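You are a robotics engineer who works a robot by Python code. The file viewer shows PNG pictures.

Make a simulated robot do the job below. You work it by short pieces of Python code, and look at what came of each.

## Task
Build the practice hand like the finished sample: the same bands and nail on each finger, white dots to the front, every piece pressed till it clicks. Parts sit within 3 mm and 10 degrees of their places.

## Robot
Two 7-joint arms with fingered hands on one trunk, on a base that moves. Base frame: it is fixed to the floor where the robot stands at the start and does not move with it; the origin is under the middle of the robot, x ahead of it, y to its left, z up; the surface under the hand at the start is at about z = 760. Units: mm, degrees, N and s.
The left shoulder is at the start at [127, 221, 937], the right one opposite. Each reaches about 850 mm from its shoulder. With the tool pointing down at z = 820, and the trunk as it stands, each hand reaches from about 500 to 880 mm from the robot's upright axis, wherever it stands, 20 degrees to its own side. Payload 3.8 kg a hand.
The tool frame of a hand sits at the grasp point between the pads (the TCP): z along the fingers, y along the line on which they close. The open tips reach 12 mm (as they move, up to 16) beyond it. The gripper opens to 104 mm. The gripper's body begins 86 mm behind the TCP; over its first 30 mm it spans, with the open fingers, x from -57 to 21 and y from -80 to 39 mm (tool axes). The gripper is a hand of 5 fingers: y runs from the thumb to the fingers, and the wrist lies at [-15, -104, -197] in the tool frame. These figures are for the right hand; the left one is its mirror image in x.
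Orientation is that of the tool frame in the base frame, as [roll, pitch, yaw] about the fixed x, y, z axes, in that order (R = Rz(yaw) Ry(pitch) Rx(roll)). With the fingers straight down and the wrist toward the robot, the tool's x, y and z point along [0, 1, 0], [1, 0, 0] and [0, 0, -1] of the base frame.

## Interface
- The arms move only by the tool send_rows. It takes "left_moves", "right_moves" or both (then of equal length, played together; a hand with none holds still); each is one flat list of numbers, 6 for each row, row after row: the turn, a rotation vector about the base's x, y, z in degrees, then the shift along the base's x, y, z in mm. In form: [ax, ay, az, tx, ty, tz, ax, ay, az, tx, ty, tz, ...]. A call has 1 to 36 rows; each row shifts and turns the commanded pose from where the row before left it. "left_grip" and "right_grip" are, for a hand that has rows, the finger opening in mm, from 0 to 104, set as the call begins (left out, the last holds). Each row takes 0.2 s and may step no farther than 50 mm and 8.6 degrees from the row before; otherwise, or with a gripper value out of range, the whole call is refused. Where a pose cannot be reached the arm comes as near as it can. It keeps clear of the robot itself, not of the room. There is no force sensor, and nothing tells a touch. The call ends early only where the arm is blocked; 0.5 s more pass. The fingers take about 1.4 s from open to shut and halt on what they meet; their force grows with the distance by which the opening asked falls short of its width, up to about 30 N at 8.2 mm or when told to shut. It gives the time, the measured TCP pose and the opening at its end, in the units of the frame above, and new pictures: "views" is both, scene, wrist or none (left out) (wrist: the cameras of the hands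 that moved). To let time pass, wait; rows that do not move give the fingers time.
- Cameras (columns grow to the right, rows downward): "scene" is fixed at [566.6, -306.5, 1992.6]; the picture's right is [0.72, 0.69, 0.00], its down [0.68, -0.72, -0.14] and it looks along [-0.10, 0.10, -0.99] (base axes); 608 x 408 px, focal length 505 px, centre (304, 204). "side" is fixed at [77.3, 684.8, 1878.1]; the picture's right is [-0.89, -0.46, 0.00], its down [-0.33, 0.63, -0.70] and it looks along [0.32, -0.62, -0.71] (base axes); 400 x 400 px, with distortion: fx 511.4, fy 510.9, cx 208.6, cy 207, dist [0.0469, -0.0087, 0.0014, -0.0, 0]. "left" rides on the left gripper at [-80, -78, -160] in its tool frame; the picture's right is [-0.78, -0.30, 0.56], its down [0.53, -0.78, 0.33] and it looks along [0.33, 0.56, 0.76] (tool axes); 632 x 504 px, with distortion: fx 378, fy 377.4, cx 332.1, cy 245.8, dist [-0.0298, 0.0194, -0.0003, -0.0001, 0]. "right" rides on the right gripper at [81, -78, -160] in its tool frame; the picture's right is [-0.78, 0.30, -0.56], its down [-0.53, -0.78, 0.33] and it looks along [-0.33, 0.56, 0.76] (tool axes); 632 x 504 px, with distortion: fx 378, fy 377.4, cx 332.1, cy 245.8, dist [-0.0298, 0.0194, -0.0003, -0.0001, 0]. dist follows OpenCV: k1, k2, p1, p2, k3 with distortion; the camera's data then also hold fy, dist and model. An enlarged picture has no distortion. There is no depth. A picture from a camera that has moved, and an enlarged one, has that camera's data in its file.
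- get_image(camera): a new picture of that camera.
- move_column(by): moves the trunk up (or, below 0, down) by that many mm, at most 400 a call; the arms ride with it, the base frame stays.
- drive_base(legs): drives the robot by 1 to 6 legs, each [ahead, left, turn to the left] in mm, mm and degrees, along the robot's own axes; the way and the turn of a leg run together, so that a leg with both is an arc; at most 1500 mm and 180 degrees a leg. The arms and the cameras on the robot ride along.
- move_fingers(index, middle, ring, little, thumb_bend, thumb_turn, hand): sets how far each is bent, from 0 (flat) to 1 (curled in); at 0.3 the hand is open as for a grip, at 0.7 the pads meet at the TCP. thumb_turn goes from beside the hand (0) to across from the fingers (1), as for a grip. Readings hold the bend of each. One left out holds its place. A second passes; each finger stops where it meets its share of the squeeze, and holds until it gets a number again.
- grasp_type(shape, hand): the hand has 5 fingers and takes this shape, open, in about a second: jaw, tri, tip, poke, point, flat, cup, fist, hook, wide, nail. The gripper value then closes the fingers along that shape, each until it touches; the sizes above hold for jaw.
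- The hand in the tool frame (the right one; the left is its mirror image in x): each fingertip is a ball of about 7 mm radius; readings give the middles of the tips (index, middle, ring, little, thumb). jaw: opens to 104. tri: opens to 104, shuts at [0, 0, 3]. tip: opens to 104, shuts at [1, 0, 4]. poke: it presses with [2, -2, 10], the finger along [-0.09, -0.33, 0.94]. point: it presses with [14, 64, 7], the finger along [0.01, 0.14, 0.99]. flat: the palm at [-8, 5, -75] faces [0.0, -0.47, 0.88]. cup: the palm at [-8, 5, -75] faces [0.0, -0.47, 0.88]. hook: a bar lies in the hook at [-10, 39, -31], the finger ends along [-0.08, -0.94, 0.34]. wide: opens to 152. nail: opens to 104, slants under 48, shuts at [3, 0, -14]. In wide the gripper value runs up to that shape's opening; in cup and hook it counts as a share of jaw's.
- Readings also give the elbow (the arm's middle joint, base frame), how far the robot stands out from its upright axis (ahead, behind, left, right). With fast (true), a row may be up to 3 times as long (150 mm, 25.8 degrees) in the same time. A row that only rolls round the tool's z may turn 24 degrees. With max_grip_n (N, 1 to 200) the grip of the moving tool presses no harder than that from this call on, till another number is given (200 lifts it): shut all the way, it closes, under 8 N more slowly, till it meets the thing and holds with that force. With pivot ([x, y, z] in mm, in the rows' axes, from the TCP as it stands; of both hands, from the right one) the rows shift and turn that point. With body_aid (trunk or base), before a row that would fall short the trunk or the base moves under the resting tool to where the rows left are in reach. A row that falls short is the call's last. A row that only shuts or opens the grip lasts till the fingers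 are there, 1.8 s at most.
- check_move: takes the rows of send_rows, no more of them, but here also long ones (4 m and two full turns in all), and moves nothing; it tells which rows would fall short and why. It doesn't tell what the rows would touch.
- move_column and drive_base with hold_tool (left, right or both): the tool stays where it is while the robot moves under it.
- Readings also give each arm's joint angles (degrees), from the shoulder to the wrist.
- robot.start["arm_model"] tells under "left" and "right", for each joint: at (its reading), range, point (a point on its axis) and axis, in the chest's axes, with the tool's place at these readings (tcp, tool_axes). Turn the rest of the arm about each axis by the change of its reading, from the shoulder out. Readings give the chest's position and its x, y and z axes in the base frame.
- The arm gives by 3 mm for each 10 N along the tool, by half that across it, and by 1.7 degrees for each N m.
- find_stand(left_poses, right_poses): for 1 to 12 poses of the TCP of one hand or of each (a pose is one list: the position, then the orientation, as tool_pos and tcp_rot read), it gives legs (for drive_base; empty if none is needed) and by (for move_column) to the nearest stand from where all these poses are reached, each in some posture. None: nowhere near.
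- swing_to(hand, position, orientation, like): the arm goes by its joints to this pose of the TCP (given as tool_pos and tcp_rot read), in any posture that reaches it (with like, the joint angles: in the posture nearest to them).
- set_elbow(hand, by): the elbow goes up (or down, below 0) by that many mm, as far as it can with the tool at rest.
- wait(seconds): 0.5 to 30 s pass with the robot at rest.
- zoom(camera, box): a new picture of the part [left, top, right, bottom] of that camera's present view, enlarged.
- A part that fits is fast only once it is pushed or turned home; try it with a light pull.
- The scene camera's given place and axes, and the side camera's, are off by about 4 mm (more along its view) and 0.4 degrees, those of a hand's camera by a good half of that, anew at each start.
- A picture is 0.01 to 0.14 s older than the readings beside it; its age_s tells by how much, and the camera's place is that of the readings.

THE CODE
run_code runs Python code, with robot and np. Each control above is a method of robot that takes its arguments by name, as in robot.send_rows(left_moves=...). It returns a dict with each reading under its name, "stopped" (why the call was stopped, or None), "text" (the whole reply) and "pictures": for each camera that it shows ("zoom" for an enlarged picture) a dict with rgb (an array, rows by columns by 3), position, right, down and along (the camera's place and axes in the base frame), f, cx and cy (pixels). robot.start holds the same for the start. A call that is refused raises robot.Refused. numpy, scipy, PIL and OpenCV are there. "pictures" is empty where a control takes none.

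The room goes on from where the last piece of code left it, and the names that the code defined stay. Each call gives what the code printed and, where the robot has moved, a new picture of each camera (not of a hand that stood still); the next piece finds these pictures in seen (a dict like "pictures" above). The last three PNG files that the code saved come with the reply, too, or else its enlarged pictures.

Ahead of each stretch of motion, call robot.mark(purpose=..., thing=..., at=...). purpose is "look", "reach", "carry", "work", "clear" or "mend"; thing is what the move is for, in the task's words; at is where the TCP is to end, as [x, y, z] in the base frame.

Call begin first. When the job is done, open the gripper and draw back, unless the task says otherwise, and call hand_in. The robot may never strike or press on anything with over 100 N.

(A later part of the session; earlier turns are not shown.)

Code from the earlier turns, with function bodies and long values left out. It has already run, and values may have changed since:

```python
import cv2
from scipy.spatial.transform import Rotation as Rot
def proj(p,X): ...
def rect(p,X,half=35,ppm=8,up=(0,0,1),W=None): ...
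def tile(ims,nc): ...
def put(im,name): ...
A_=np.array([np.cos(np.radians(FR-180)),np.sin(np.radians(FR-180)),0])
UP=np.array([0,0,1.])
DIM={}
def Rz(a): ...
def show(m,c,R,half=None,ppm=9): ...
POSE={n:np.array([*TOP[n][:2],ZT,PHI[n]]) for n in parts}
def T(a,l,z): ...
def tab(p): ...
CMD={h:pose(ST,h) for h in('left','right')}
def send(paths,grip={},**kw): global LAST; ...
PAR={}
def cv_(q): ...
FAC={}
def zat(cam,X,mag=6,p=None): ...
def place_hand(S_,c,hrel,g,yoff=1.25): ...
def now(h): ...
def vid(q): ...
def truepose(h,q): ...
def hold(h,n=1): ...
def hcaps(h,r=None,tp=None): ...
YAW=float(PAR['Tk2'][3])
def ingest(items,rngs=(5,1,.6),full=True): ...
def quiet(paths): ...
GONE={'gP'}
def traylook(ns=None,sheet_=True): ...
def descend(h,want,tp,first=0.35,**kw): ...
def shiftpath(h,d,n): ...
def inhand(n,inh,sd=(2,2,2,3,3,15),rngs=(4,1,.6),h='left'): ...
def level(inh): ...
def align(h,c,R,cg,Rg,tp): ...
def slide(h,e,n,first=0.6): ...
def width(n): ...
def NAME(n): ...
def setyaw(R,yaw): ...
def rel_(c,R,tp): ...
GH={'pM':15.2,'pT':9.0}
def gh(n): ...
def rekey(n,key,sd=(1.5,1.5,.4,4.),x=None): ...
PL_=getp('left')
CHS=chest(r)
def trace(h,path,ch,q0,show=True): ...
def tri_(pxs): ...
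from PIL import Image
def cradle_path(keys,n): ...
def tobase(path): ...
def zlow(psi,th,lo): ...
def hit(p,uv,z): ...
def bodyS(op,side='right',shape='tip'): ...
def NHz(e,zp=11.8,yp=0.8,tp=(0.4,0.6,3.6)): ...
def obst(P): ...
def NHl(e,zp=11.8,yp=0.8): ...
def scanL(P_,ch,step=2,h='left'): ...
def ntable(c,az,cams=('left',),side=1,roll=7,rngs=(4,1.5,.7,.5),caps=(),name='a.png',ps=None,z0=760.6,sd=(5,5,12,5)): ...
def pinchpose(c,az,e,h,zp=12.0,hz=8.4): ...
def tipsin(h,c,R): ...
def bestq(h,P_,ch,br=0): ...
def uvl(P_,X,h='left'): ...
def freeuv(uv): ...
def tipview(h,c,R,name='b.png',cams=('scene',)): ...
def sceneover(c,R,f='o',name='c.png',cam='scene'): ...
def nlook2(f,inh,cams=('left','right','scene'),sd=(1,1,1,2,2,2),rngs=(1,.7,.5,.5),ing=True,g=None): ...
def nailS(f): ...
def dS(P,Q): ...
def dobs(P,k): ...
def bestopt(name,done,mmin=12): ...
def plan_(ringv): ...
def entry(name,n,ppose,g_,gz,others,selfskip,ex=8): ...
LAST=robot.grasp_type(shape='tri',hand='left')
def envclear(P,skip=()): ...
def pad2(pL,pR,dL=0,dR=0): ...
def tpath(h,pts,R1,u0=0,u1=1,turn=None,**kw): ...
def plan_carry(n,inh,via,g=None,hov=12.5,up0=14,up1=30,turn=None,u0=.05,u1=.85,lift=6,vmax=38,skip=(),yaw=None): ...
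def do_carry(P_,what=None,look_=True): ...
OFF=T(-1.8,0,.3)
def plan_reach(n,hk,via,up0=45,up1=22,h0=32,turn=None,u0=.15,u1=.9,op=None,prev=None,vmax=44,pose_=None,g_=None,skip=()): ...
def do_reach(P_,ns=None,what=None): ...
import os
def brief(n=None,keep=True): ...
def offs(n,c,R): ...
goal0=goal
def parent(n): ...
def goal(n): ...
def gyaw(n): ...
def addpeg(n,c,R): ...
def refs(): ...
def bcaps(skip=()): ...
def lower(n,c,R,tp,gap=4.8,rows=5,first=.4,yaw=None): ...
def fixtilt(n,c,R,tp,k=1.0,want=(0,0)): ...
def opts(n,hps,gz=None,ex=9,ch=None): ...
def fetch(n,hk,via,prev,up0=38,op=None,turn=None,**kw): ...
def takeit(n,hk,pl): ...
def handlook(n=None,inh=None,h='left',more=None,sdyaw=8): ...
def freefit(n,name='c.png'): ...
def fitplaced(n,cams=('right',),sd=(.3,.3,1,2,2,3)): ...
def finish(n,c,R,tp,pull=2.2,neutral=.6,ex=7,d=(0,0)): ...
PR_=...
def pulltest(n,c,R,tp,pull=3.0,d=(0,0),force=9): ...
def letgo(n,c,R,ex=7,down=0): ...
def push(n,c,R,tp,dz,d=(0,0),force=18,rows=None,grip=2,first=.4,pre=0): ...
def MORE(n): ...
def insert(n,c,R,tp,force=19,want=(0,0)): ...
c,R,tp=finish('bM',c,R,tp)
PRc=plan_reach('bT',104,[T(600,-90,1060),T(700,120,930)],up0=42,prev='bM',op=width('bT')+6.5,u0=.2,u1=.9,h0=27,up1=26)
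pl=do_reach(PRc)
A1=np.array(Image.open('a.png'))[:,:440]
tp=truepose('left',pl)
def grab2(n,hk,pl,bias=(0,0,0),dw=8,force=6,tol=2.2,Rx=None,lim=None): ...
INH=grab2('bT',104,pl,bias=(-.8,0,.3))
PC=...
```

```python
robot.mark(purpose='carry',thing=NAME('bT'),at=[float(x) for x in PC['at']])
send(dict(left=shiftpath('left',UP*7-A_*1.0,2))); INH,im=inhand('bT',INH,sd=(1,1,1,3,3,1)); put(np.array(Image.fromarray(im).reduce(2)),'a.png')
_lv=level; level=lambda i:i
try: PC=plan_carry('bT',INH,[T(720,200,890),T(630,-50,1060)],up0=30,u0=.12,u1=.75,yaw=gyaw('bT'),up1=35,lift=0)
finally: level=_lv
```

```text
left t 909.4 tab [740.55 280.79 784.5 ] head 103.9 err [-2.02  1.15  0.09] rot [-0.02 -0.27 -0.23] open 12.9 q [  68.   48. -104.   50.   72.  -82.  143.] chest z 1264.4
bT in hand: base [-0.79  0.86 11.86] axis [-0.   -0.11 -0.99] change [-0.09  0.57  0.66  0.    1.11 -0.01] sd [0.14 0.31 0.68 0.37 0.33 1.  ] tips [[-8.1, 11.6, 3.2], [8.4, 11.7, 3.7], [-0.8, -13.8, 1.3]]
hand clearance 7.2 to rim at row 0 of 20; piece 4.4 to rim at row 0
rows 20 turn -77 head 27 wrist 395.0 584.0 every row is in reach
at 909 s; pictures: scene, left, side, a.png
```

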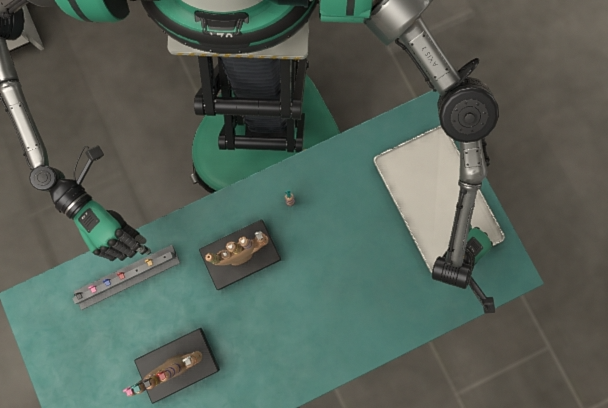

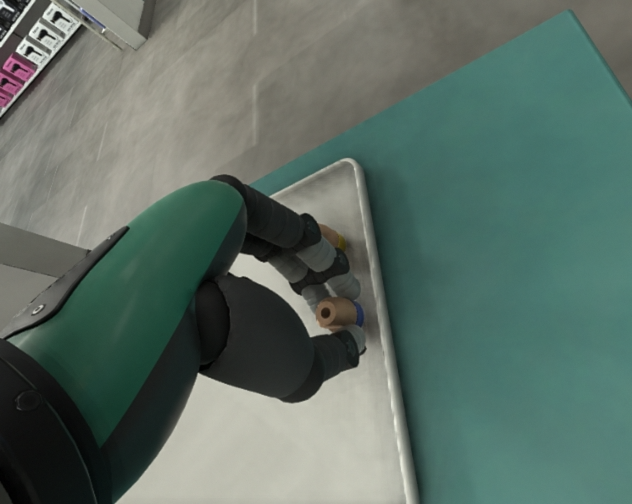

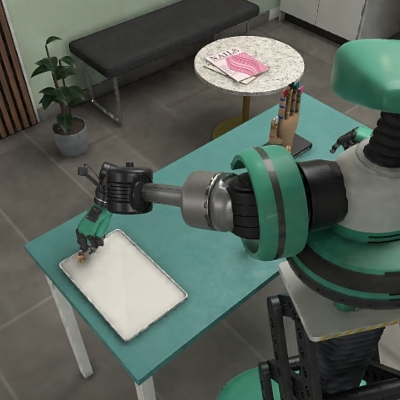

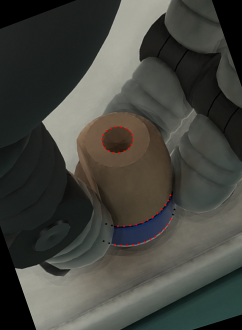

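```python
LAST=robot.wait(seconds=1.0); I2,im=inhand('bT',INH,sd=(1,1,1,3,3,1)); put(np.array(Image.fromarray(im).reduce(2)),'a.png')
dv=np.degrees(np.arccos(np.clip(I2[1][:,2]@INH[1][:,2],-1,1))); print('creep',dv,I2[0]-INH[0])
if dv<1.0 and np.linalg.norm(I2[0]-INH[0])<.8:
    c,R,tp=do_carry(PC); brief('bT')
```

```text
bT in hand: base [-1.    0.8  11.39] axis [ 0.   -0.11 -0.99] change [-0.09  0.19  0.47  0.27  0.41  0.  ] sd [0.14 0.31 0.68 0.37 0.34 1.  ] tips [[-8.1, 11.6, 3.2], [8.4, 11.7, 3.7], [-0.8, -13.8, 1.3]]
creep 0.4911007015857728 [-0.21 -0.06 -0.47]
left t 914.8 tab [ 513.79 -170.92 1006.5 ] head 27.4 err [-1.33 -1.12 -1.31] rot [ 0.08  0.08 -0.1 ] open 12.8 q [  99.   18. -103.  101.   73. -101.  138.] chest z 1259.7
Vleft[ 370.2 -425.2 1175.2] [ 1.69 -0.79 -0.12 -0.01  0.06 -0.01]
Vright[ 108.8 -420.1 1029.9] [ 1.06  1.11 -0.05  0.02 -0.03  0.04]
bT off goal (a,l,z) [ 0.28  0.84 11.35] turn about a,l,z [-0.63 -1.52 -4.55] sd [0.08 0.09 0.06 0.23 0.22 3.01] vs in-hand [-0.58 -0.16 -0.98  0.89  1.64 -3.68] | true-cmd [-2.07  0.68  0.13]
at 915 s; pictures: scene, left, side, d.png
```

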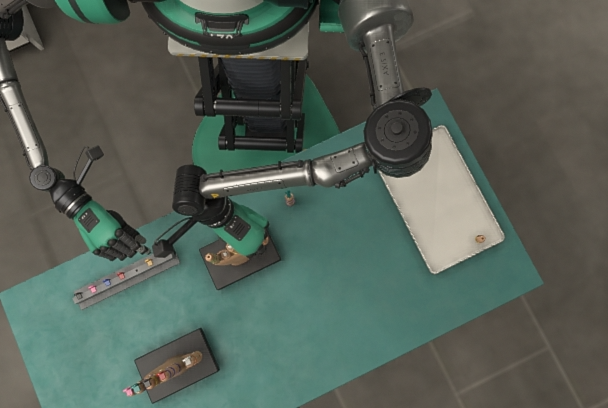

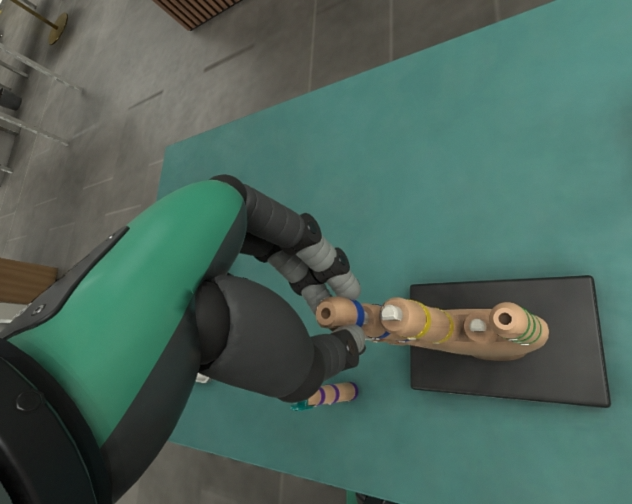

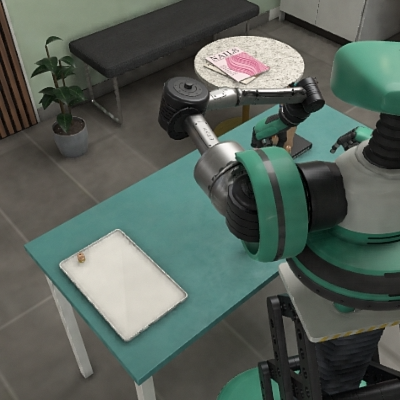

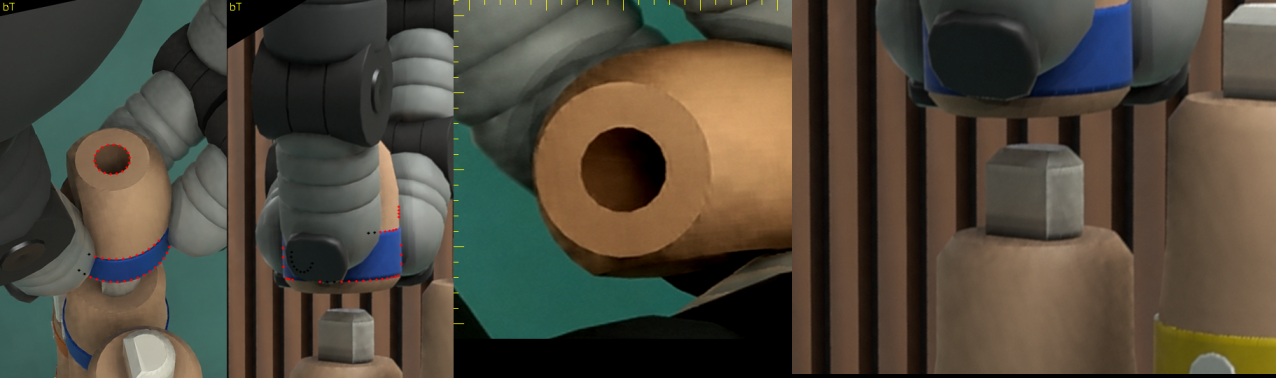

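```python
def flatview(n,c,R,cam='left',yaws=(-6,0,6),name='a.png'):
    q=cv_(zat(cam,c+UP*13,p=PL_ if cam=='left' else PR_,mag=8)); ims=[]; r0=DIM[n]['r0']; hw=np.sqrt(r0**2-6.85**2)
    v=rect(q,c+R@[3,0,13],14,18,W=11); base=np.clip((v['rgb'].astype(float)-25)*1.6,0,255).astype(np.uint8); ims.append(base)
    for y_ in yaws:
        Ry=setyaw(R,YAW+y_); im=base.copy()
        for P_ in([[6.85,-hw,z] for z in(10.5,13,15)]+[[6.85,hw,z] for z in(10.5,13,15)]+[[6.85,y,10.5] for y in(-3,0,3)]): cv2.circle(im,tuple(np.round(proj(v,c+Ry@P_)*16).astype(int)),26,(0,255,0),-1,cv2.LINE_AA,4)
        cv2.putText(im,str(y_),(3,14),0,.5,(255,255,0),1); ims.append(im)
    put(tile(ims,len(ims)),name)
flatview('bT',c,R)
```

```text
at 915 s; pictures: a.png
```

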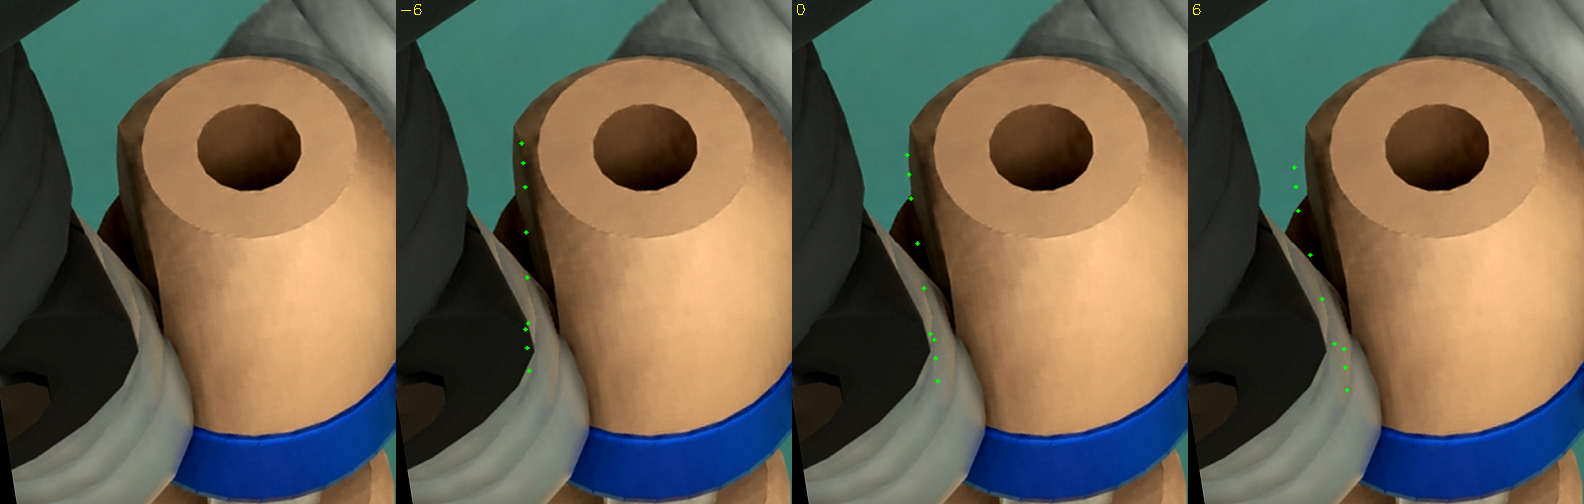

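```python
R=setyaw(R,YAW+2.5)
def lower(n,c,R,tp,gap=4.8,rows=5,first=.4,yaw=None):
    inh=rel_(c,R,tp); g=goal(n); robot.mark(purpose='work',thing=NAME(n)+' (press till it clicks)',at=[float(x) for x in tp[0]+g-c])
    e=align('left',c,R,g+UP*gap,Rz(gyaw(n) if yaw is None else yaw),tp); send(dict(left=slide('left',e,rows,first)))
    return handlook(n,inh,sdyaw=.5 if n[1]=='T' else 2)
c,R,tp=insert('bT',c,R,tp); brief('bT')
```

```text
left t 916.1 tab [ 514.12 -170.69 1001.5 ] head 24.3 err [-1.08  0.1  -0.28] rot [-0.18 -0.05 -0.01] open 12.8 q [  98.   19. -104.  101.   73.  -99.  134.] chest z 1259.7
Vright[ 108.8 -420.  1029.9] [ 1.09  1.3  -0.1   0.05 -0.03  0.05]
Vleft[ 368.5 -428.4 1170.1] [ 0.41  0.54  0.9  -0.01 -0.12  0.02]
bT off goal (a,l,z) [ 0.44 -0.29  6.79] turn about a,l,z [-0.69  0.31 -0.63] sd [0.08 0.05 0.05 0.22 0.23 0.5 ] vs in-hand [ 0.04  0.04  0.47  0.49 -0.61  0.02] | true-cmd [-1.62  0.45  1.15]
left t 917.5 tab [ 515.11 -170.75  998.3 ] head 24.3 err [-0.06  0.12  5.26] rot [-0.28 -0.32 -0.02] open 11.4 q [  98.   18. -104.  101.   72.  -99.  134.] chest z 1260.4
Vright[ 107.5 -421.4 1031.3] [-1.09  1.13  0.41  0.06 -0.01  0.04]
Vleft[ 367.2 -427.4 1165.5] [ 0.35 -0.36  0.18  0.03 -0.14  0.06]
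bT off goal (a,l,z) [ 1.35 -0.26  3.54] turn about a,l,z [-2.38 -1.91 -0.53] sd [0.13 0.06 0.07 0.24 0.34 0.99] vs in-hand [-1.3  -0.56  0.79  1.5   2.08  0.09] | true-cmd [-2.02  0.04  5.86]
not going on
at 918 s; pictures: scene, left, side, d.png
```

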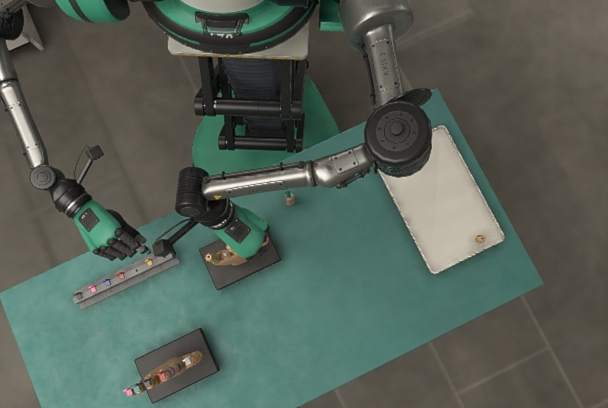

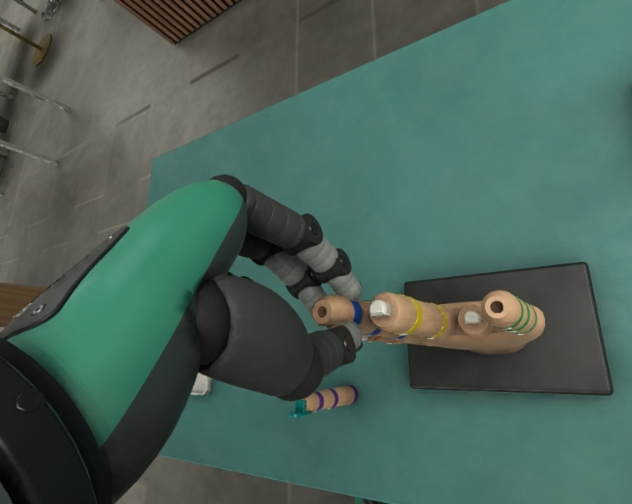

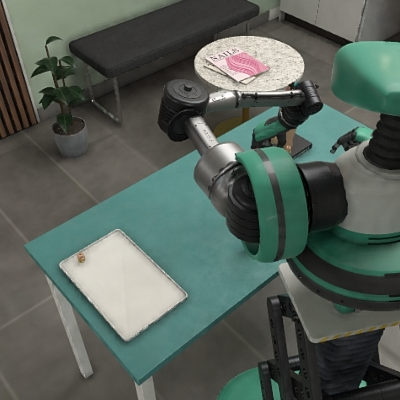

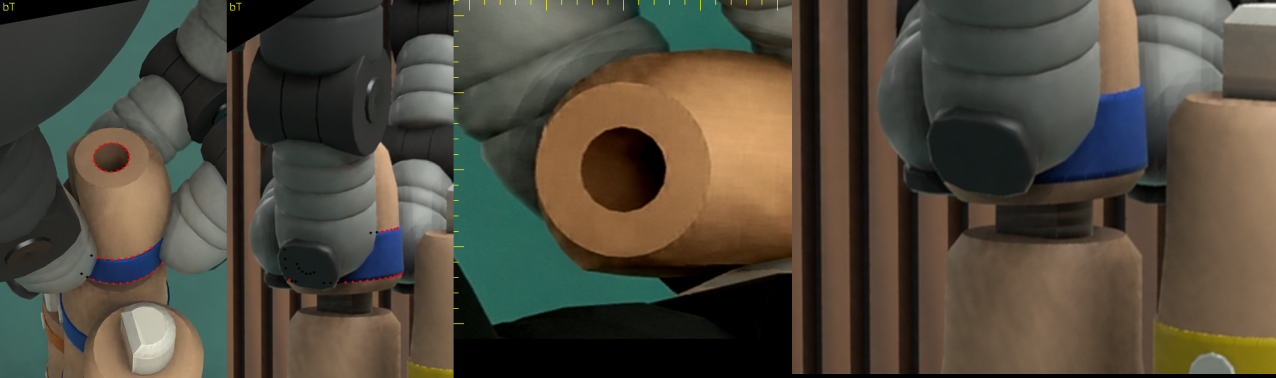

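```python
def push2(n,c,R,tp,dz,d,w,force=20,rows=4,first=.4):
    inh=rel_(c,R,tp); s=CMD['left']; Q=Rot.from_rotvec(np.radians(T(w[0],w[1],0))).as_matrix(); piv=c+UP*4; dp=Q@(tp[0]-piv)-(tp[0]-piv)
    send(dict(left=slide('left',(s[0]+dp+T(d[0],d[1],-dz),Q@s[1]),rows,first)),dict(left=2),max_grip_n=force)
    return handlook(n,inh,sdyaw=.5,more=MORE(n))
c,R,tp=push2('bT',c,R,tp,7.8,(-1.0,.2),(1.7,1.4)); brief('bT')
```

```text
left t 918.5 tab [ 512.84 -170.96  993.5 ] head 24.7 err [-1.52 -0.07  8.22] rot [-0.13 -0.23  0.1 ] open 10.2 q [  97.   18. -104.   98.   73.  -99.  133.] chest z 1260.4
Vright[ 107.4 -421.2 1031.4] [-1.08  1.11  0.48  0.06  0.    0.05]
Vleft[ 369.7 -434.  1158. ] [ 0.55  0.18  0.39  0.02 -0.05  0.08]
bT off goal (a,l,z) [ 0.42  0.21 -0.38] turn about a,l,z [ 0.    0.81 -0.46] sd [0.3  0.12 0.09 0.42 0.75 0.5 ] vs in-hand [ 0.22 -0.24  1.32 -0.61 -1.17  0.01] | true-cmd [-1.59 -0.08  8.43]
at 918 s; pictures: scene, left, side, d.png
```

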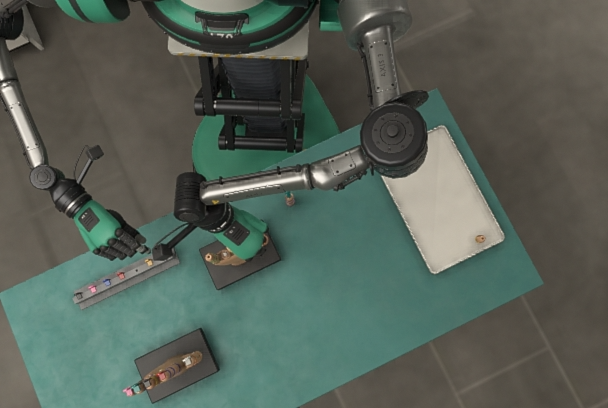

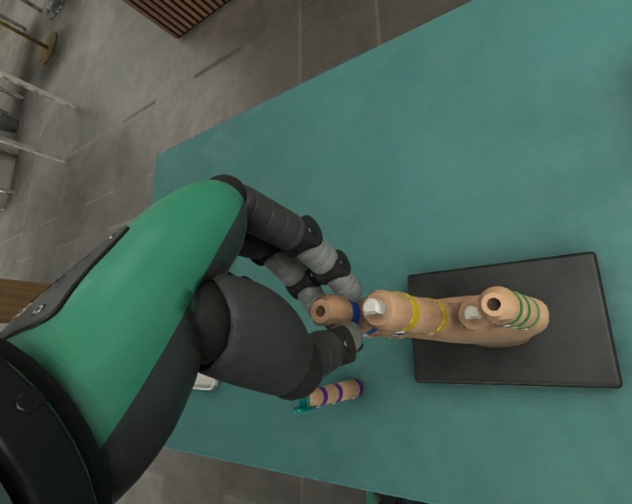

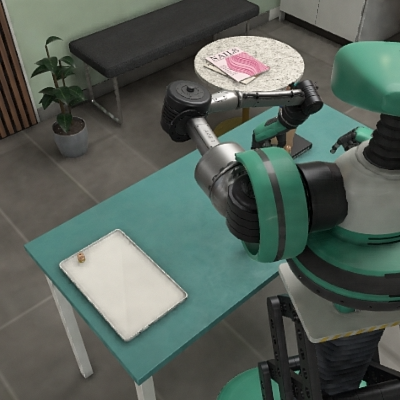

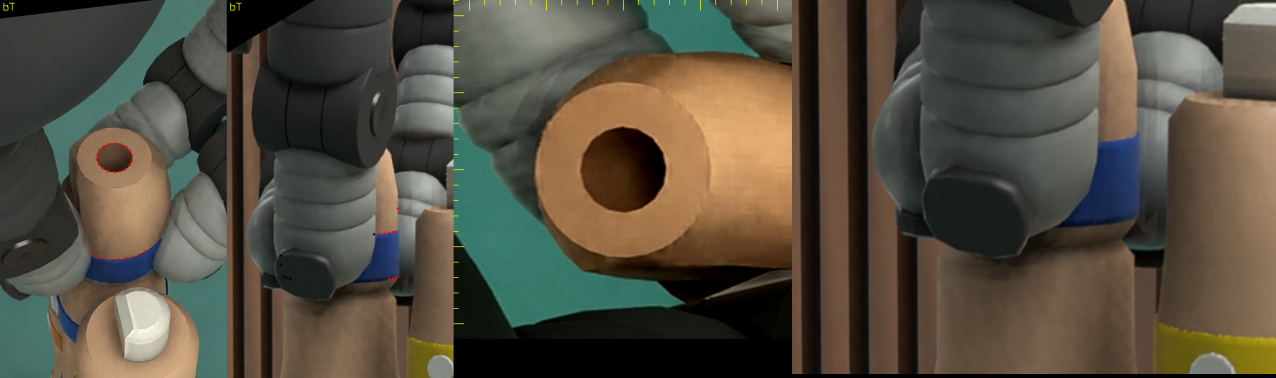

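```python
c,R,tp=pulltest('bT',c,R,tp,pull=3.2,d=(-.2,0)); o,w=offs('bT',c,R)
if o[2]<.5:
    letgo('bT',c,R,ex=6); opts('yT',range(-10,16,5),ex=5)
    P_=plan_reach('yT',-2,[T(600,-90,1080),T(720,150,930)],up0=36,prev='bT',op=width('yT')+6,h0=26,up1=26)
    pl=do_reach(P_); freefit('bT'); A1=np.array(Image.open('a.png'))[:,:220]; put(np.hstack([A1,np.array(Image.open('c.png'))[:336]]),'a.png'); os.remove('c.png'); os.remove('b.png')
    tp=truepose('left',pl); print('true-cmd',tab(tp[0]-CMD['left'][0]),LAST['left_fingertips'])
```

```text
left t 919.5 tab [ 512.86 -171.59  995.1 ] head 24.8 err [-1.29 -0.7  -1.81] rot [-0.11  0.22  0.12] open 9.6 q [  97.   18. -103.   99.   74. -100.  132.] chest z 1260.6
Vleft[ 370.1 -435.  1160. ] [ 0.24  0.35  0.16 -0.04 -0.04  0.12]
Vright[ 108.4 -422.  1030.4] [-0.54  0.66  0.13  0.02 -0.08  0.01]
bT off goal (a,l,z) [ 0.38  0.03 -0.32] turn about a,l,z [ 0.27 -0.21 -0.5 ] sd [0.21 0.11 0.06 0.35 0.55 0.99] vs in-hand [-0.86  0.13 -1.04 -0.08  1.43  0.01] | true-cmd [-1.96 -0.14 -0.6 ]
left t 921.0 tab [ 513.07 -171.3   996.9 ] head 24.8 err [-1.08 -0.41 -0.01] rot [-0.11  0.22  0.12] open 20.6 q [  97.   18. -103.   99.   74. -100.  132.] chest z 1260.7
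yT -10 -15 pick -2.6 rim | place 9.6 bT 67 33
yT -5 -10 pick -2.3 rim | place 8.3 bT 67 31
yT 0 -5 pick -1.9 rim | place 7.0 bT 67 30
yT 5 0 pick -1.4 rim | place 5.7 bT 67 29
yT 10 5 pick -1.8 rim | place 4.4 bT 68 28
yT 15 10 pick -2.3 rim | place 3.2 bT 68 27
hand clearance 5.8 to yT at row 18 of 19; 
hand clearance 0.1 to bT at row 0 of 6; 
rows 19 turn -27 wrist 366.0 496.0 every row is in reach
left t 925.3 tab [731.39 323.73 802.3 ] head -2.0 err [-1.79 -1.23 -0.23] rot [-0.09  0.2  -0.  ] open 20.6 q [  80.   85. -123.   86.   36.  -19.   77.] chest z 1260.5
Vleft[696.4   0.5 962.3] [ 2.45 -1.76 -0.66  0.05  0.12 -0.03]
yT [731.38 325.15 764.72] yaw 153.7 dot (np.float64(0.22059119851690082), np.float64(-208.2896112436682))
Vright[ 108.4 -421.7 1030.4] [-0.58  0.59  0.1   0.   -0.06  0.01]
>> bT off [ 0.12 -0.17 -0.27] turn [0.14 0.28 2.71] sd [0.2  0.15 0.1  0.43 0.56 0.44] top off nominal [-0.08 -0.09 -0.62]
true-cmd [-1.85 -3.62 -0.08] [[-9.7, 17.3, 3.9], [7.3, 17.1, 4.3], [25.4, -6.8, -54.9], [36.0, -8.8, -61.6], [0.5, -18.0, 3.3]]
at 925 s; pictures: scene, left, side, a.png
```

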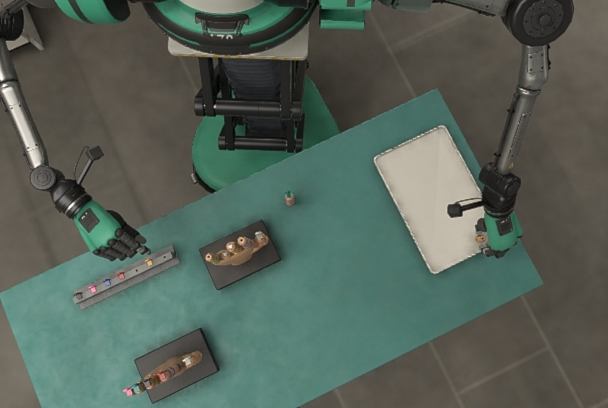

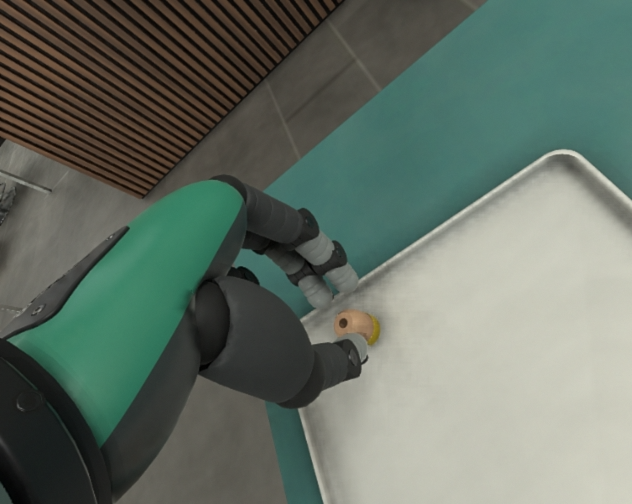

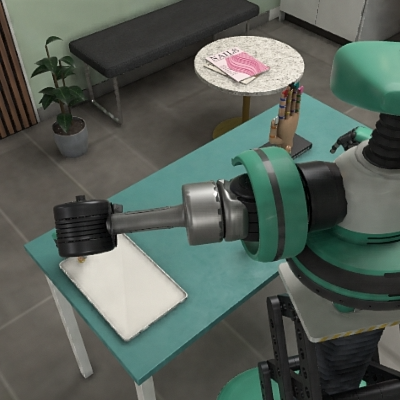

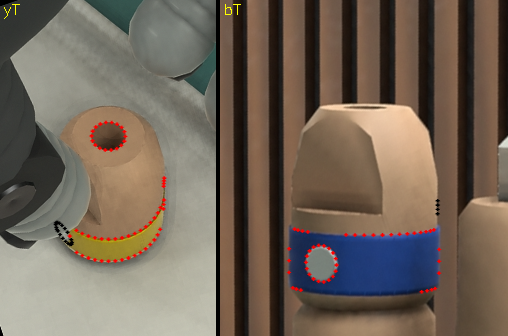

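```python
x0=POSE['yT'].copy(); v_=vid(pl)
for k in [k for k in FAC if k[2]==v_]: FAC.pop(k)
PAR[v_]=np.zeros(6); rekey('yT','RyT',sd=(4,4,.3,6))
ms=ingest([('yT',zat('left',x0[:3]+UP*13,p=pl,mag=5),hcaps('left')),('yT',zat('scene',x0[:3]+UP*13,mag=10),hcaps('left'))]); print('moved',tab(POSE['yT'][:3]-x0[:3]),POSE['yT'][3]-x0[3])
ims=[show(m,POSE['yT'][:3],Rz(POSE['yT'][3]),24,10) for m in ms]
for cam,X_,mg in(('left',T(752,290,770),5),('scene',T(752,215,770),10)):
    q=cv_(zat(cam,X_,mag=mg,p=pl if cam=='left' else None)); v=rect(q,X_,24,10,W=24,up=UP if cam!='scene' else A_); im=v['rgb'].copy()
    for (a_,z_),col in zip(((755.5,773),(759.5,773)),((255,0,0),(0,0,255))): cv2.polylines(im,[np.round(proj(v,np.array([T(a_,l_,z_) for l_ in np.linspace(190,350,9)]))*16).astype(np.int32)],False,col,1,cv2.LINE_AA,4)
    ims.append(im)
put(np.hstack(ims),'a.png')
```

```text
Vleft[696.4   0.5 962.3] [ 2.28 -1.35 -0.73  0.03  0.12 -0.03]
moved [-0.31  0.44 -0.06] -2.1353636682801778
at 925 s; pictures: a.png
```

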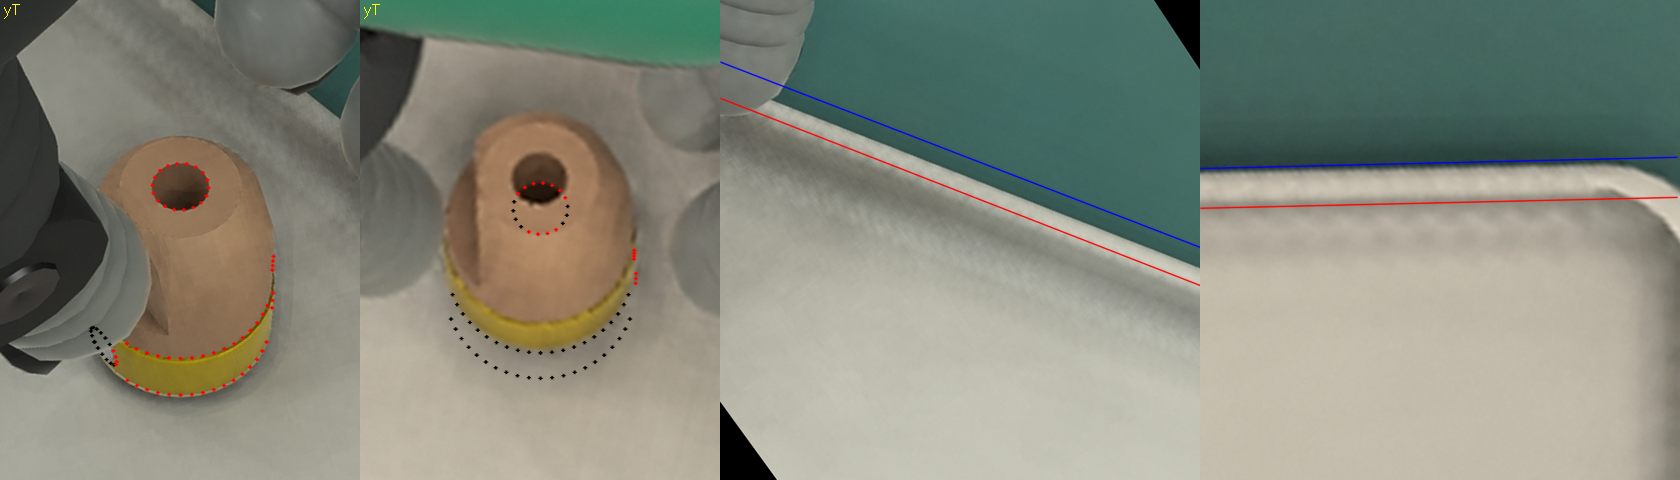

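```python
for k in [k for k in FAC if k[2]==v_ or k[0]=='RyT']: FAC.pop(k)
PAR[v_]=np.zeros(6); rekey('yT','RyT2',sd=(2,2,.3,6),x=x0+np.r_[T(0,3.4,0),0])
ms=ingest([('yT',zat('left',x0[:3]+UP*13,p=pl,mag=5),hcaps('left')),('yT',zat('scene',x0[:3]+UP*13,mag=10),hcaps('left'))]); print('moved',tab(POSE['yT'][:3]-x0[:3]),POSE['yT'][3]-x0[3],POSE['yT'][3])
im0=[show(m,POSE['yT'][:3],Rz(POSE['yT'][3]),22,7) for m in ms]
hk=-2; _,p,R=place_hand(np.zeros((1,4)),POSE['yT'],hk,gh('yT'),-0.3); want=(p+T(-1.0,0,.3),R)
send(dict(left=descend('left',(want[0]+UP*9,R),truepose('left',pl),v0=6,v1=4,acc=4)),dict(left=width('yT')+5))
pl=traylook(['yT'],sheet_=False); tp=truepose('left',pl); f=np.array(LAST['left_fingertips'])[[0,1,4]]@tp[1].T+tp[0]
print('off want',tab(tp[0]-want[0]),'tips',[tab(x).round(1).tolist() for x in f],'gaps',[round(float(np.hypot(*(x-POSE['yT'][:3])[:2]))-DIM['yT']['r0']-7,1) for x in f])
put(np.hstack(im0+[cv2.resize(zat('left',T(745,328,775),mag=5,p=pl)['rgb'],(386,308))]),'a.png')
```

```text
Vleft[696.4   0.5 962.3] [ 0.07 -0.36 -0.06  0.    0.02 -0.  ]
moved [ 0.29  3.49 -0.02] -2.7200205420904524 150.97198498804343
left t 926.4 tab [730.67 329.01 786.5 ] head -1.9 err [-2.14  0.01  0.88] rot [-0.14  0.39  0.17] open 20.6 q [  76.   83. -122.   83.   31.  -17.   83.] chest z 1260.5
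Vleft[698.4   5.3 945.3] [ 0.02 -0.7  -0.51  0.01  0.03 -0.  ]
off want [0.44 0.78 9.29] tips [[748.4, 319.0, 782.4], [748.7, 336.0, 782.0], [713.4, 330.4, 783.2]] gaps [np.float64(2.9), np.float64(2.2), np.float64(2.0)]
at 926 s; pictures: scene, left, side, a.png
```

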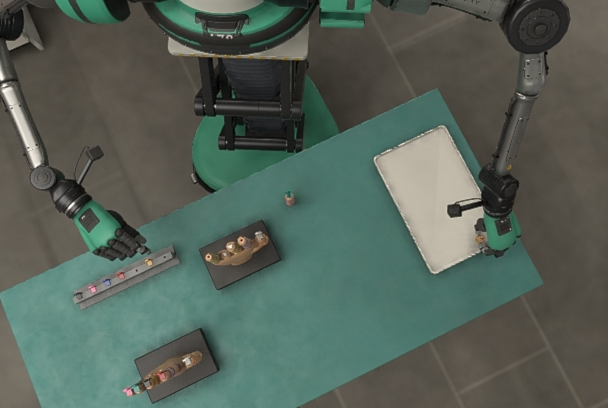

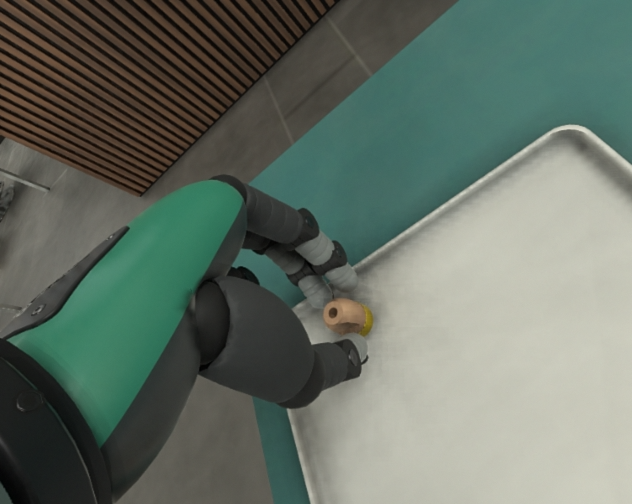

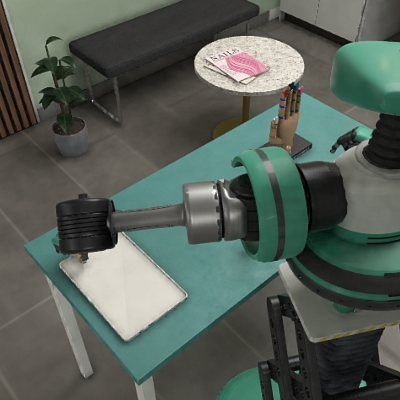

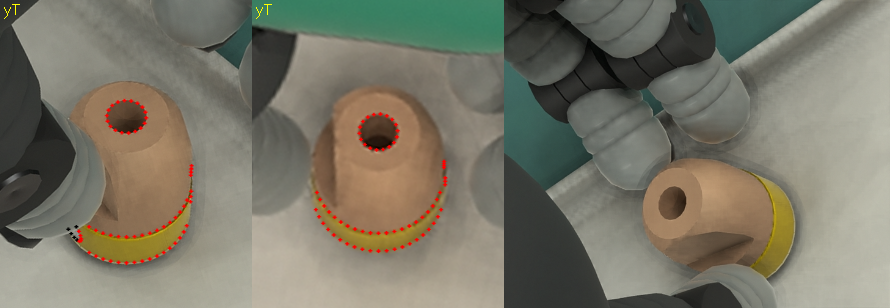

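```python
s=CMD['left']; send(dict(left=slide('left',(s[0]+T(-1.5,-1.0,-9.0),s[1]),4,.25)))
tpn=now('left'); i0=(tp[1].T@(POSE['yT'][:3]-(tp[0]+T(-1.5,-1,-9))),tp[1].T@Rz(POSE['yT'][3])); i1,im1=inhand('yT',i0,sd=(2,2,.5,.3,.3,.5))
send(dict(left=hold('left')),dict(left=width('yT')-8),max_grip_n=6); GONE.add('yT')
INH,im2=inhand('yT',i1,sd=(2,2,.3,2,2,2))
robot.mark(purpose='carry',thing=NAME('yT'),at=[float(x) for x in goal('yT')+UP*12])
send(dict(left=shiftpath('left',UP*7-A_*1.5,2))); INH,im3=inhand('yT',INH,sd=(1,1,1,3,3,1)); put(np.array(Image.fromarray(tile([im1,im2,im3],3)).reduce(2)),'a.png')
def plan_carry2(*a,**k):
    global level
    lv=level; level=lambda i:i
    try: return plan_carry(*a,**k)
    finally: level=lv
PC=plan_carry2('yT',INH,[T(720,230,900),T(640,-80,1080)],up0=30,u0=.12,u1=.75,yaw=gyaw('yT'),up1=35,lift=0)
```

```text
left t 927.5 tab [729.53 328.37 777.7 ] head -1.9 err [-1.78  0.36  1.08] rot [-0.04  0.39  0.17] open 20.5 q [  74.   82. -122.   82.   28.  -16.   88.] chest z 1260.5
yT in hand: base [ 0.02  1.76 13.04] axis [-0.01 -0.01 -1.  ] change [-0.01  0.44 -0.3  -0.23  0.25 -0.39] sd [0.13 0.16 0.34 0.18 0.17 0.4 ] tips [[-9.7, 17.3, 3.9], [8.3, 17.0, 4.1], [0.5, -18.0, 3.3]]
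left t 928.6 tab [731.13 328.65 777.2 ] head -1.9 err [-0.18  0.64  0.58] rot [-0.13  0.49  0.17] open 14.1 q [  74.   82. -122.   82.   28.  -16.   88.] chest z 1260.5
yT in hand: base [ 0.39  1.26 12.85] axis [ 0.05 -0.01 -1.  ] change [ 0.53 -0.31  0.19  2.92  0.65 -0.16] sd [0.15 0.13 0.28 0.24 0.29 1.99] tips [[-8.2, 12.2, 4.2], [8.8, 13.8, 3.5], [0.3, -13.5, 1.3]]
left t 929.5 tab [728.39 327.4  782.7 ] head -1.9 err [-1.41 -0.6  -0.92] rot [-0.14  0.39  0.17] open 12.2 q [  75.   83. -122.   84.   29.  -17.   85.] chest z 1260.5
yT in hand: base [ 0.19  1.   12.31] axis [ 0.02 -0.09 -1.  ] change [ 0.23  0.25  0.54 -1.89  4.16 -0.02] sd [0.25 0.31 0.64 0.34 0.31 1.  ] tips [[-9.8, 11.3, 3.9], [8.8, 13.8, 3.5], [0.1, -14.6, 3.0]]
hand clearance 8.3 to rim at row 0 of 22; piece 5.7 to yM at row 21
rows 22 turn 10 head 8 wrist 357.0 498.0 every row is in reach
at 929 s; pictures: scene, left, side, a.png
```

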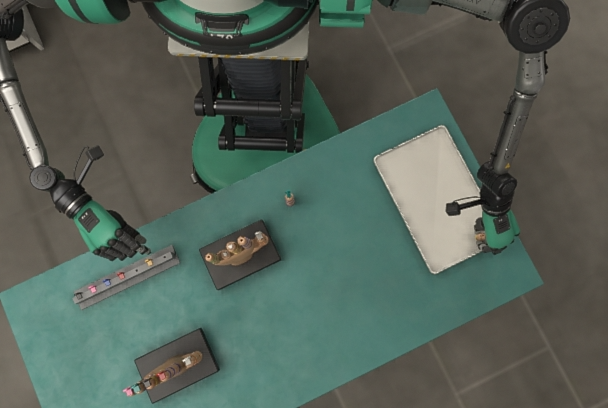

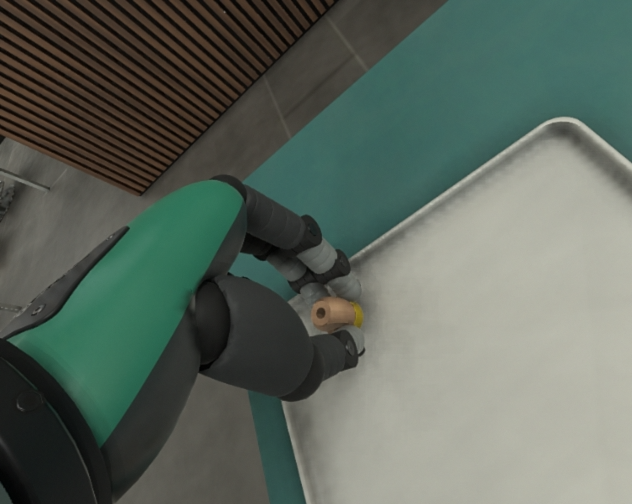

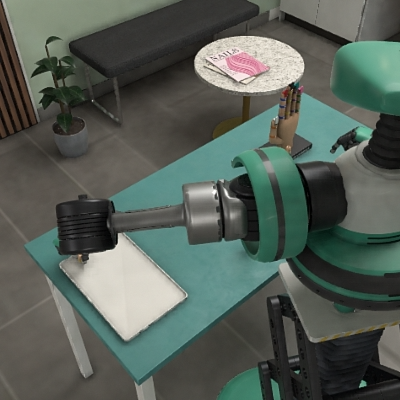

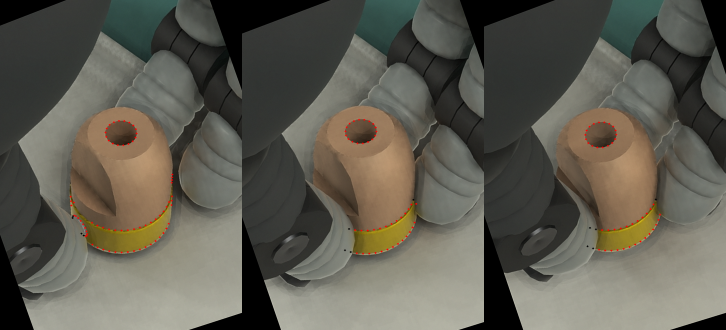

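```python
c,R,tp=do_carry(PC); c,R,tp=handlook('yT',rel_(c,R,tp),sdyaw=2); brief('yT'); print(gyaw('yT'),tab(goal('yT')-goal0('yT')))
```

```text
left t 934.3 tab [ 514.2  -195.78 1022.2 ] head 7.4 err [-1.6   0.55 -0.13] rot [-0.28 -0.09 -0.16] open 12.2 q [ 95.  19. -98. 102.  64. -99. 118.] chest z 1261.3
Vright[ 108.4 -422.  1030.5] [-0.55  0.55  0.04  0.02 -0.06  0.01]
Vleft[ 331.  -432.2 1187.4] [ 0.19  0.47  0.43  0.   -0.11  0.03]
yT off goal (a,l,z) [ 0.19  0.56 12.09] turn about a,l,z [-1.73 -0.28  6.33] sd [0.09 0.05 0.06 0.2  0.24 1.25] vs in-hand [-0.43  0.21 -0.75  1.59  0.45  5.59] | true-cmd [-2.02  0.79  0.64]
Vright[ 108.4 -422.  1030.5] [-0.58  0.54  0.04  0.02 -0.06  0.01]
Vleft[ 331.  -432.2 1187.4] [ 0.2   0.51  0.43  0.01 -0.11  0.02]
yT off goal (a,l,z) [ 0.23  0.58 12.07] turn about a,l,z [-1.74 -0.39  7.64] sd [0.08 0.05 0.05 0.19 0.24 0.94] vs in-hand [-0.05 -0.01 -0.02  0.    0.12  1.3 ] | true-cmd [-2.03  0.79  0.64]
160.05585405369894 [ 0.31  0.01 -0.42]
at 934 s; pictures: scene, left, side, d.png
```

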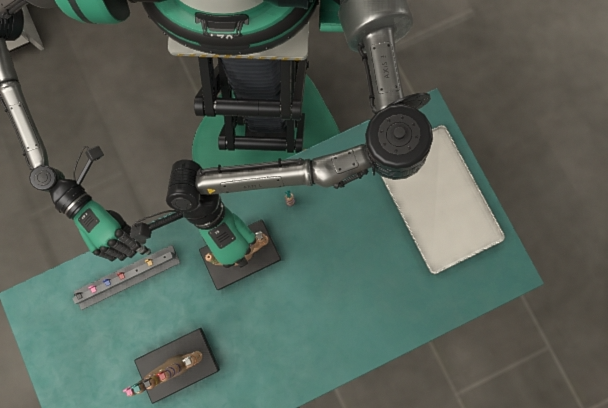

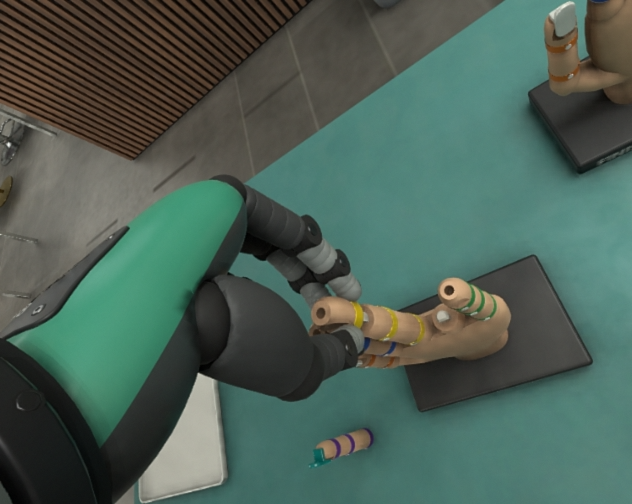

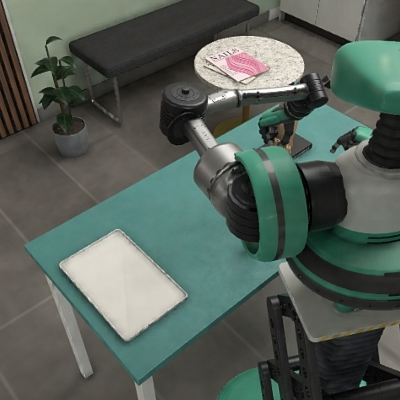

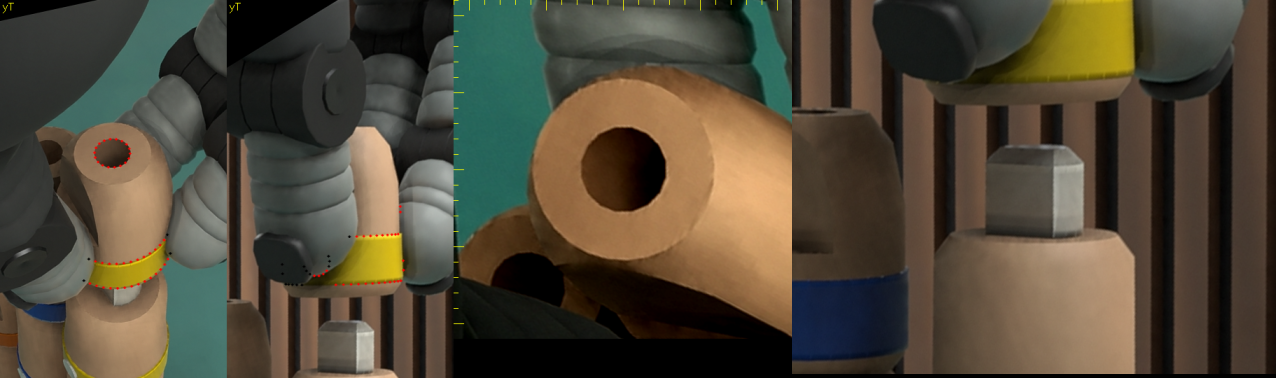

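```python
def flatview(n,c,R,cam='left',yaws=(-4,2,8),name='a.png',xf=6.4,zs=(11.2,14,16.5)):
    q=cv_(zat(cam,c+UP*13,p=PL_ if cam=='left' else PR_,mag=8)); ims=[]; r0=DIM[n]['r0']; hw=np.sqrt(r0**2-xf**2)
    v=rect(q,c+R@[4,0,14],11,18,W=8); base=np.clip((v['rgb'].astype(float)-15)*1.9,0,255).astype(np.uint8); ims.append(base)
    for y_ in yaws:
        Ry=setyaw(R,YAW+y_); im=base.copy()
        for P_ in([[xf,s_*hw,z] for z in zs for s_ in(-1,1)]+[[xf,y,zs[0]] for y in(-3,0,3)]): cv2.circle(im,tuple(np.round(proj(v,c+Ry@P_)*16).astype(int)),26,(0,255,0),-1,cv2.LINE_AA,4)
        cv2.putText(im,str(y_),(3,14),0,.5,(255,255,0),1); ims.append(im)
    put(tile(ims,len(ims)),name)
flatview('yT',c,R)
```

```text
at 934 s; pictures: a.png
```

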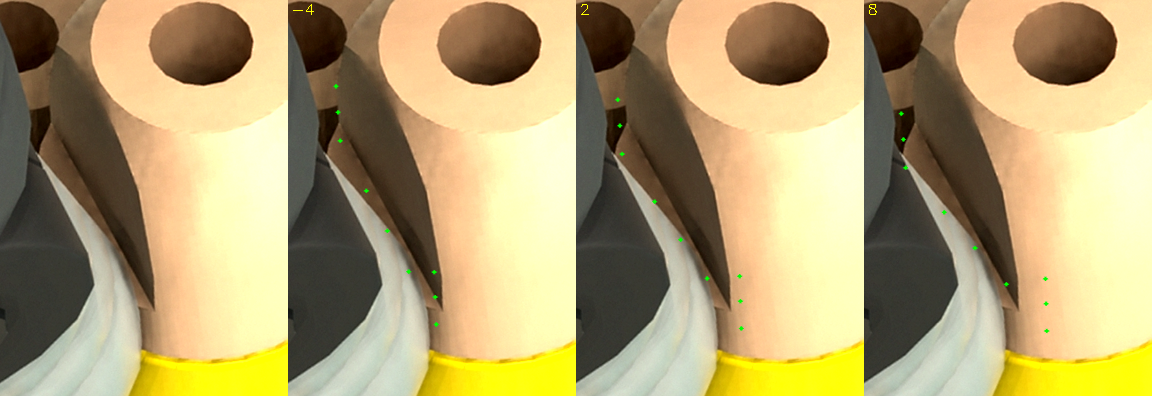

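```python
R=setyaw(R,YAW-3.5)
def push(n,c,R,tp,dz,d=(0,0),force=18,rows=None,grip=2,first=.4,pre=0):
    inh=rel_(c,R,tp); rows=rows or max(2,int(np.ceil(dz/2.5))); s=CMD['left']
    send(dict(left=hold('left',pre)+slide('left',(s[0]+T(d[0],d[1],-dz),s[1]),rows,first)),dict(left=grip),max_grip_n=force)
    return handlook(n,inh,sdyaw=.3 if n[1]=='T' else 1,more=MORE(n))
def insertT(n,c,R,tp,force=19):
    c,R,tp=lower(n,c,R,tp,gap=5.3); o,w=offs(n,c,R)
    if np.hypot(*o[:2])>.8 or np.hypot(*w[:2])>3 or o[2]>7.3: print('not straight on the peg'); return c,R,tp
    load=(tp[0]-CMD['left'][0])[2]-.8; c,R,tp=push(n,c,R,tp,o[2]-4.5+1.3+5.5-load,-o[:2],force,pre=2); o,w=offs(n,c,R)
    if np.hypot(*o[:2])>1.8 or np.hypot(*w[:2])>4.5 or o[2]>5.3: print('not going on'); return c,R,tp
    load=(tp[0]-CMD['left'][0])[2]-.8
    return push2(n,c,R,tp,o[2]+.6+8.8-load,-.8*o[:2],-.7*w[:2])
c,R,tp=insertT('yT',c,R,tp); brief('yT')
```

```text
left t 935.8 tab [ 513.38 -196.73 1016.2 ] head 12.2 err [-2.35  0.58  0.65] rot [-0.04 -0.04  0.05] open 12.1 q [  94.   16.  -98.   98.   65. -102.  120.] chest z 1261.3
Vleft[ 336.2 -443.7 1178.6] [ 0.9  -0.14  0.21 -0.08  0.02  0.16]
Vright[ 108.3 -421.7 1030.3] [-0.31  0.47  0.04 -0.02 -0.1   0.02]
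yT off goal (a,l,z) [-0.14  0.08  6.65] turn about a,l,z [-1.48 -1.28  1.15] sd [0.08 0.05 0.05 0.21 0.22 0.5 ] vs in-hand [0.45 0.07 0.77 1.63 1.17 0.04] | true-cmd [-1.76  0.92  1.22]
left t 937.3 tab [ 512.87 -198.21 1013.3 ] head 12.4 err [-3.   -0.81  6.27] rot [-0.2  -0.28  0.24] open 10.4 q [  94.   16.  -98.   98.   65. -102.  120.] chest z 1260.7
Vleft[ 334.9 -444.5 1175.5] [ 0.26 -0.06  0.2  -0.03 -0.06  0.02]
Vright[ 108.  -420.4 1030.4] [ 0.23  0.77 -0.23  0.05 -0.01  0.09]
yT off goal (a,l,z) [ 0.14 -0.17  3.39] turn about a,l,z [-4.01 -5.18  1.4 ] sd [0.09 0.06 0.05 0.22 0.28 0.29] vs in-hand [-0.54 -0.71 -0.49  2.43  3.61  0.12] | true-cmd [-2.22  0.07  6.99]
not going on
at 937 s; pictures: scene, left, side, d.png
```

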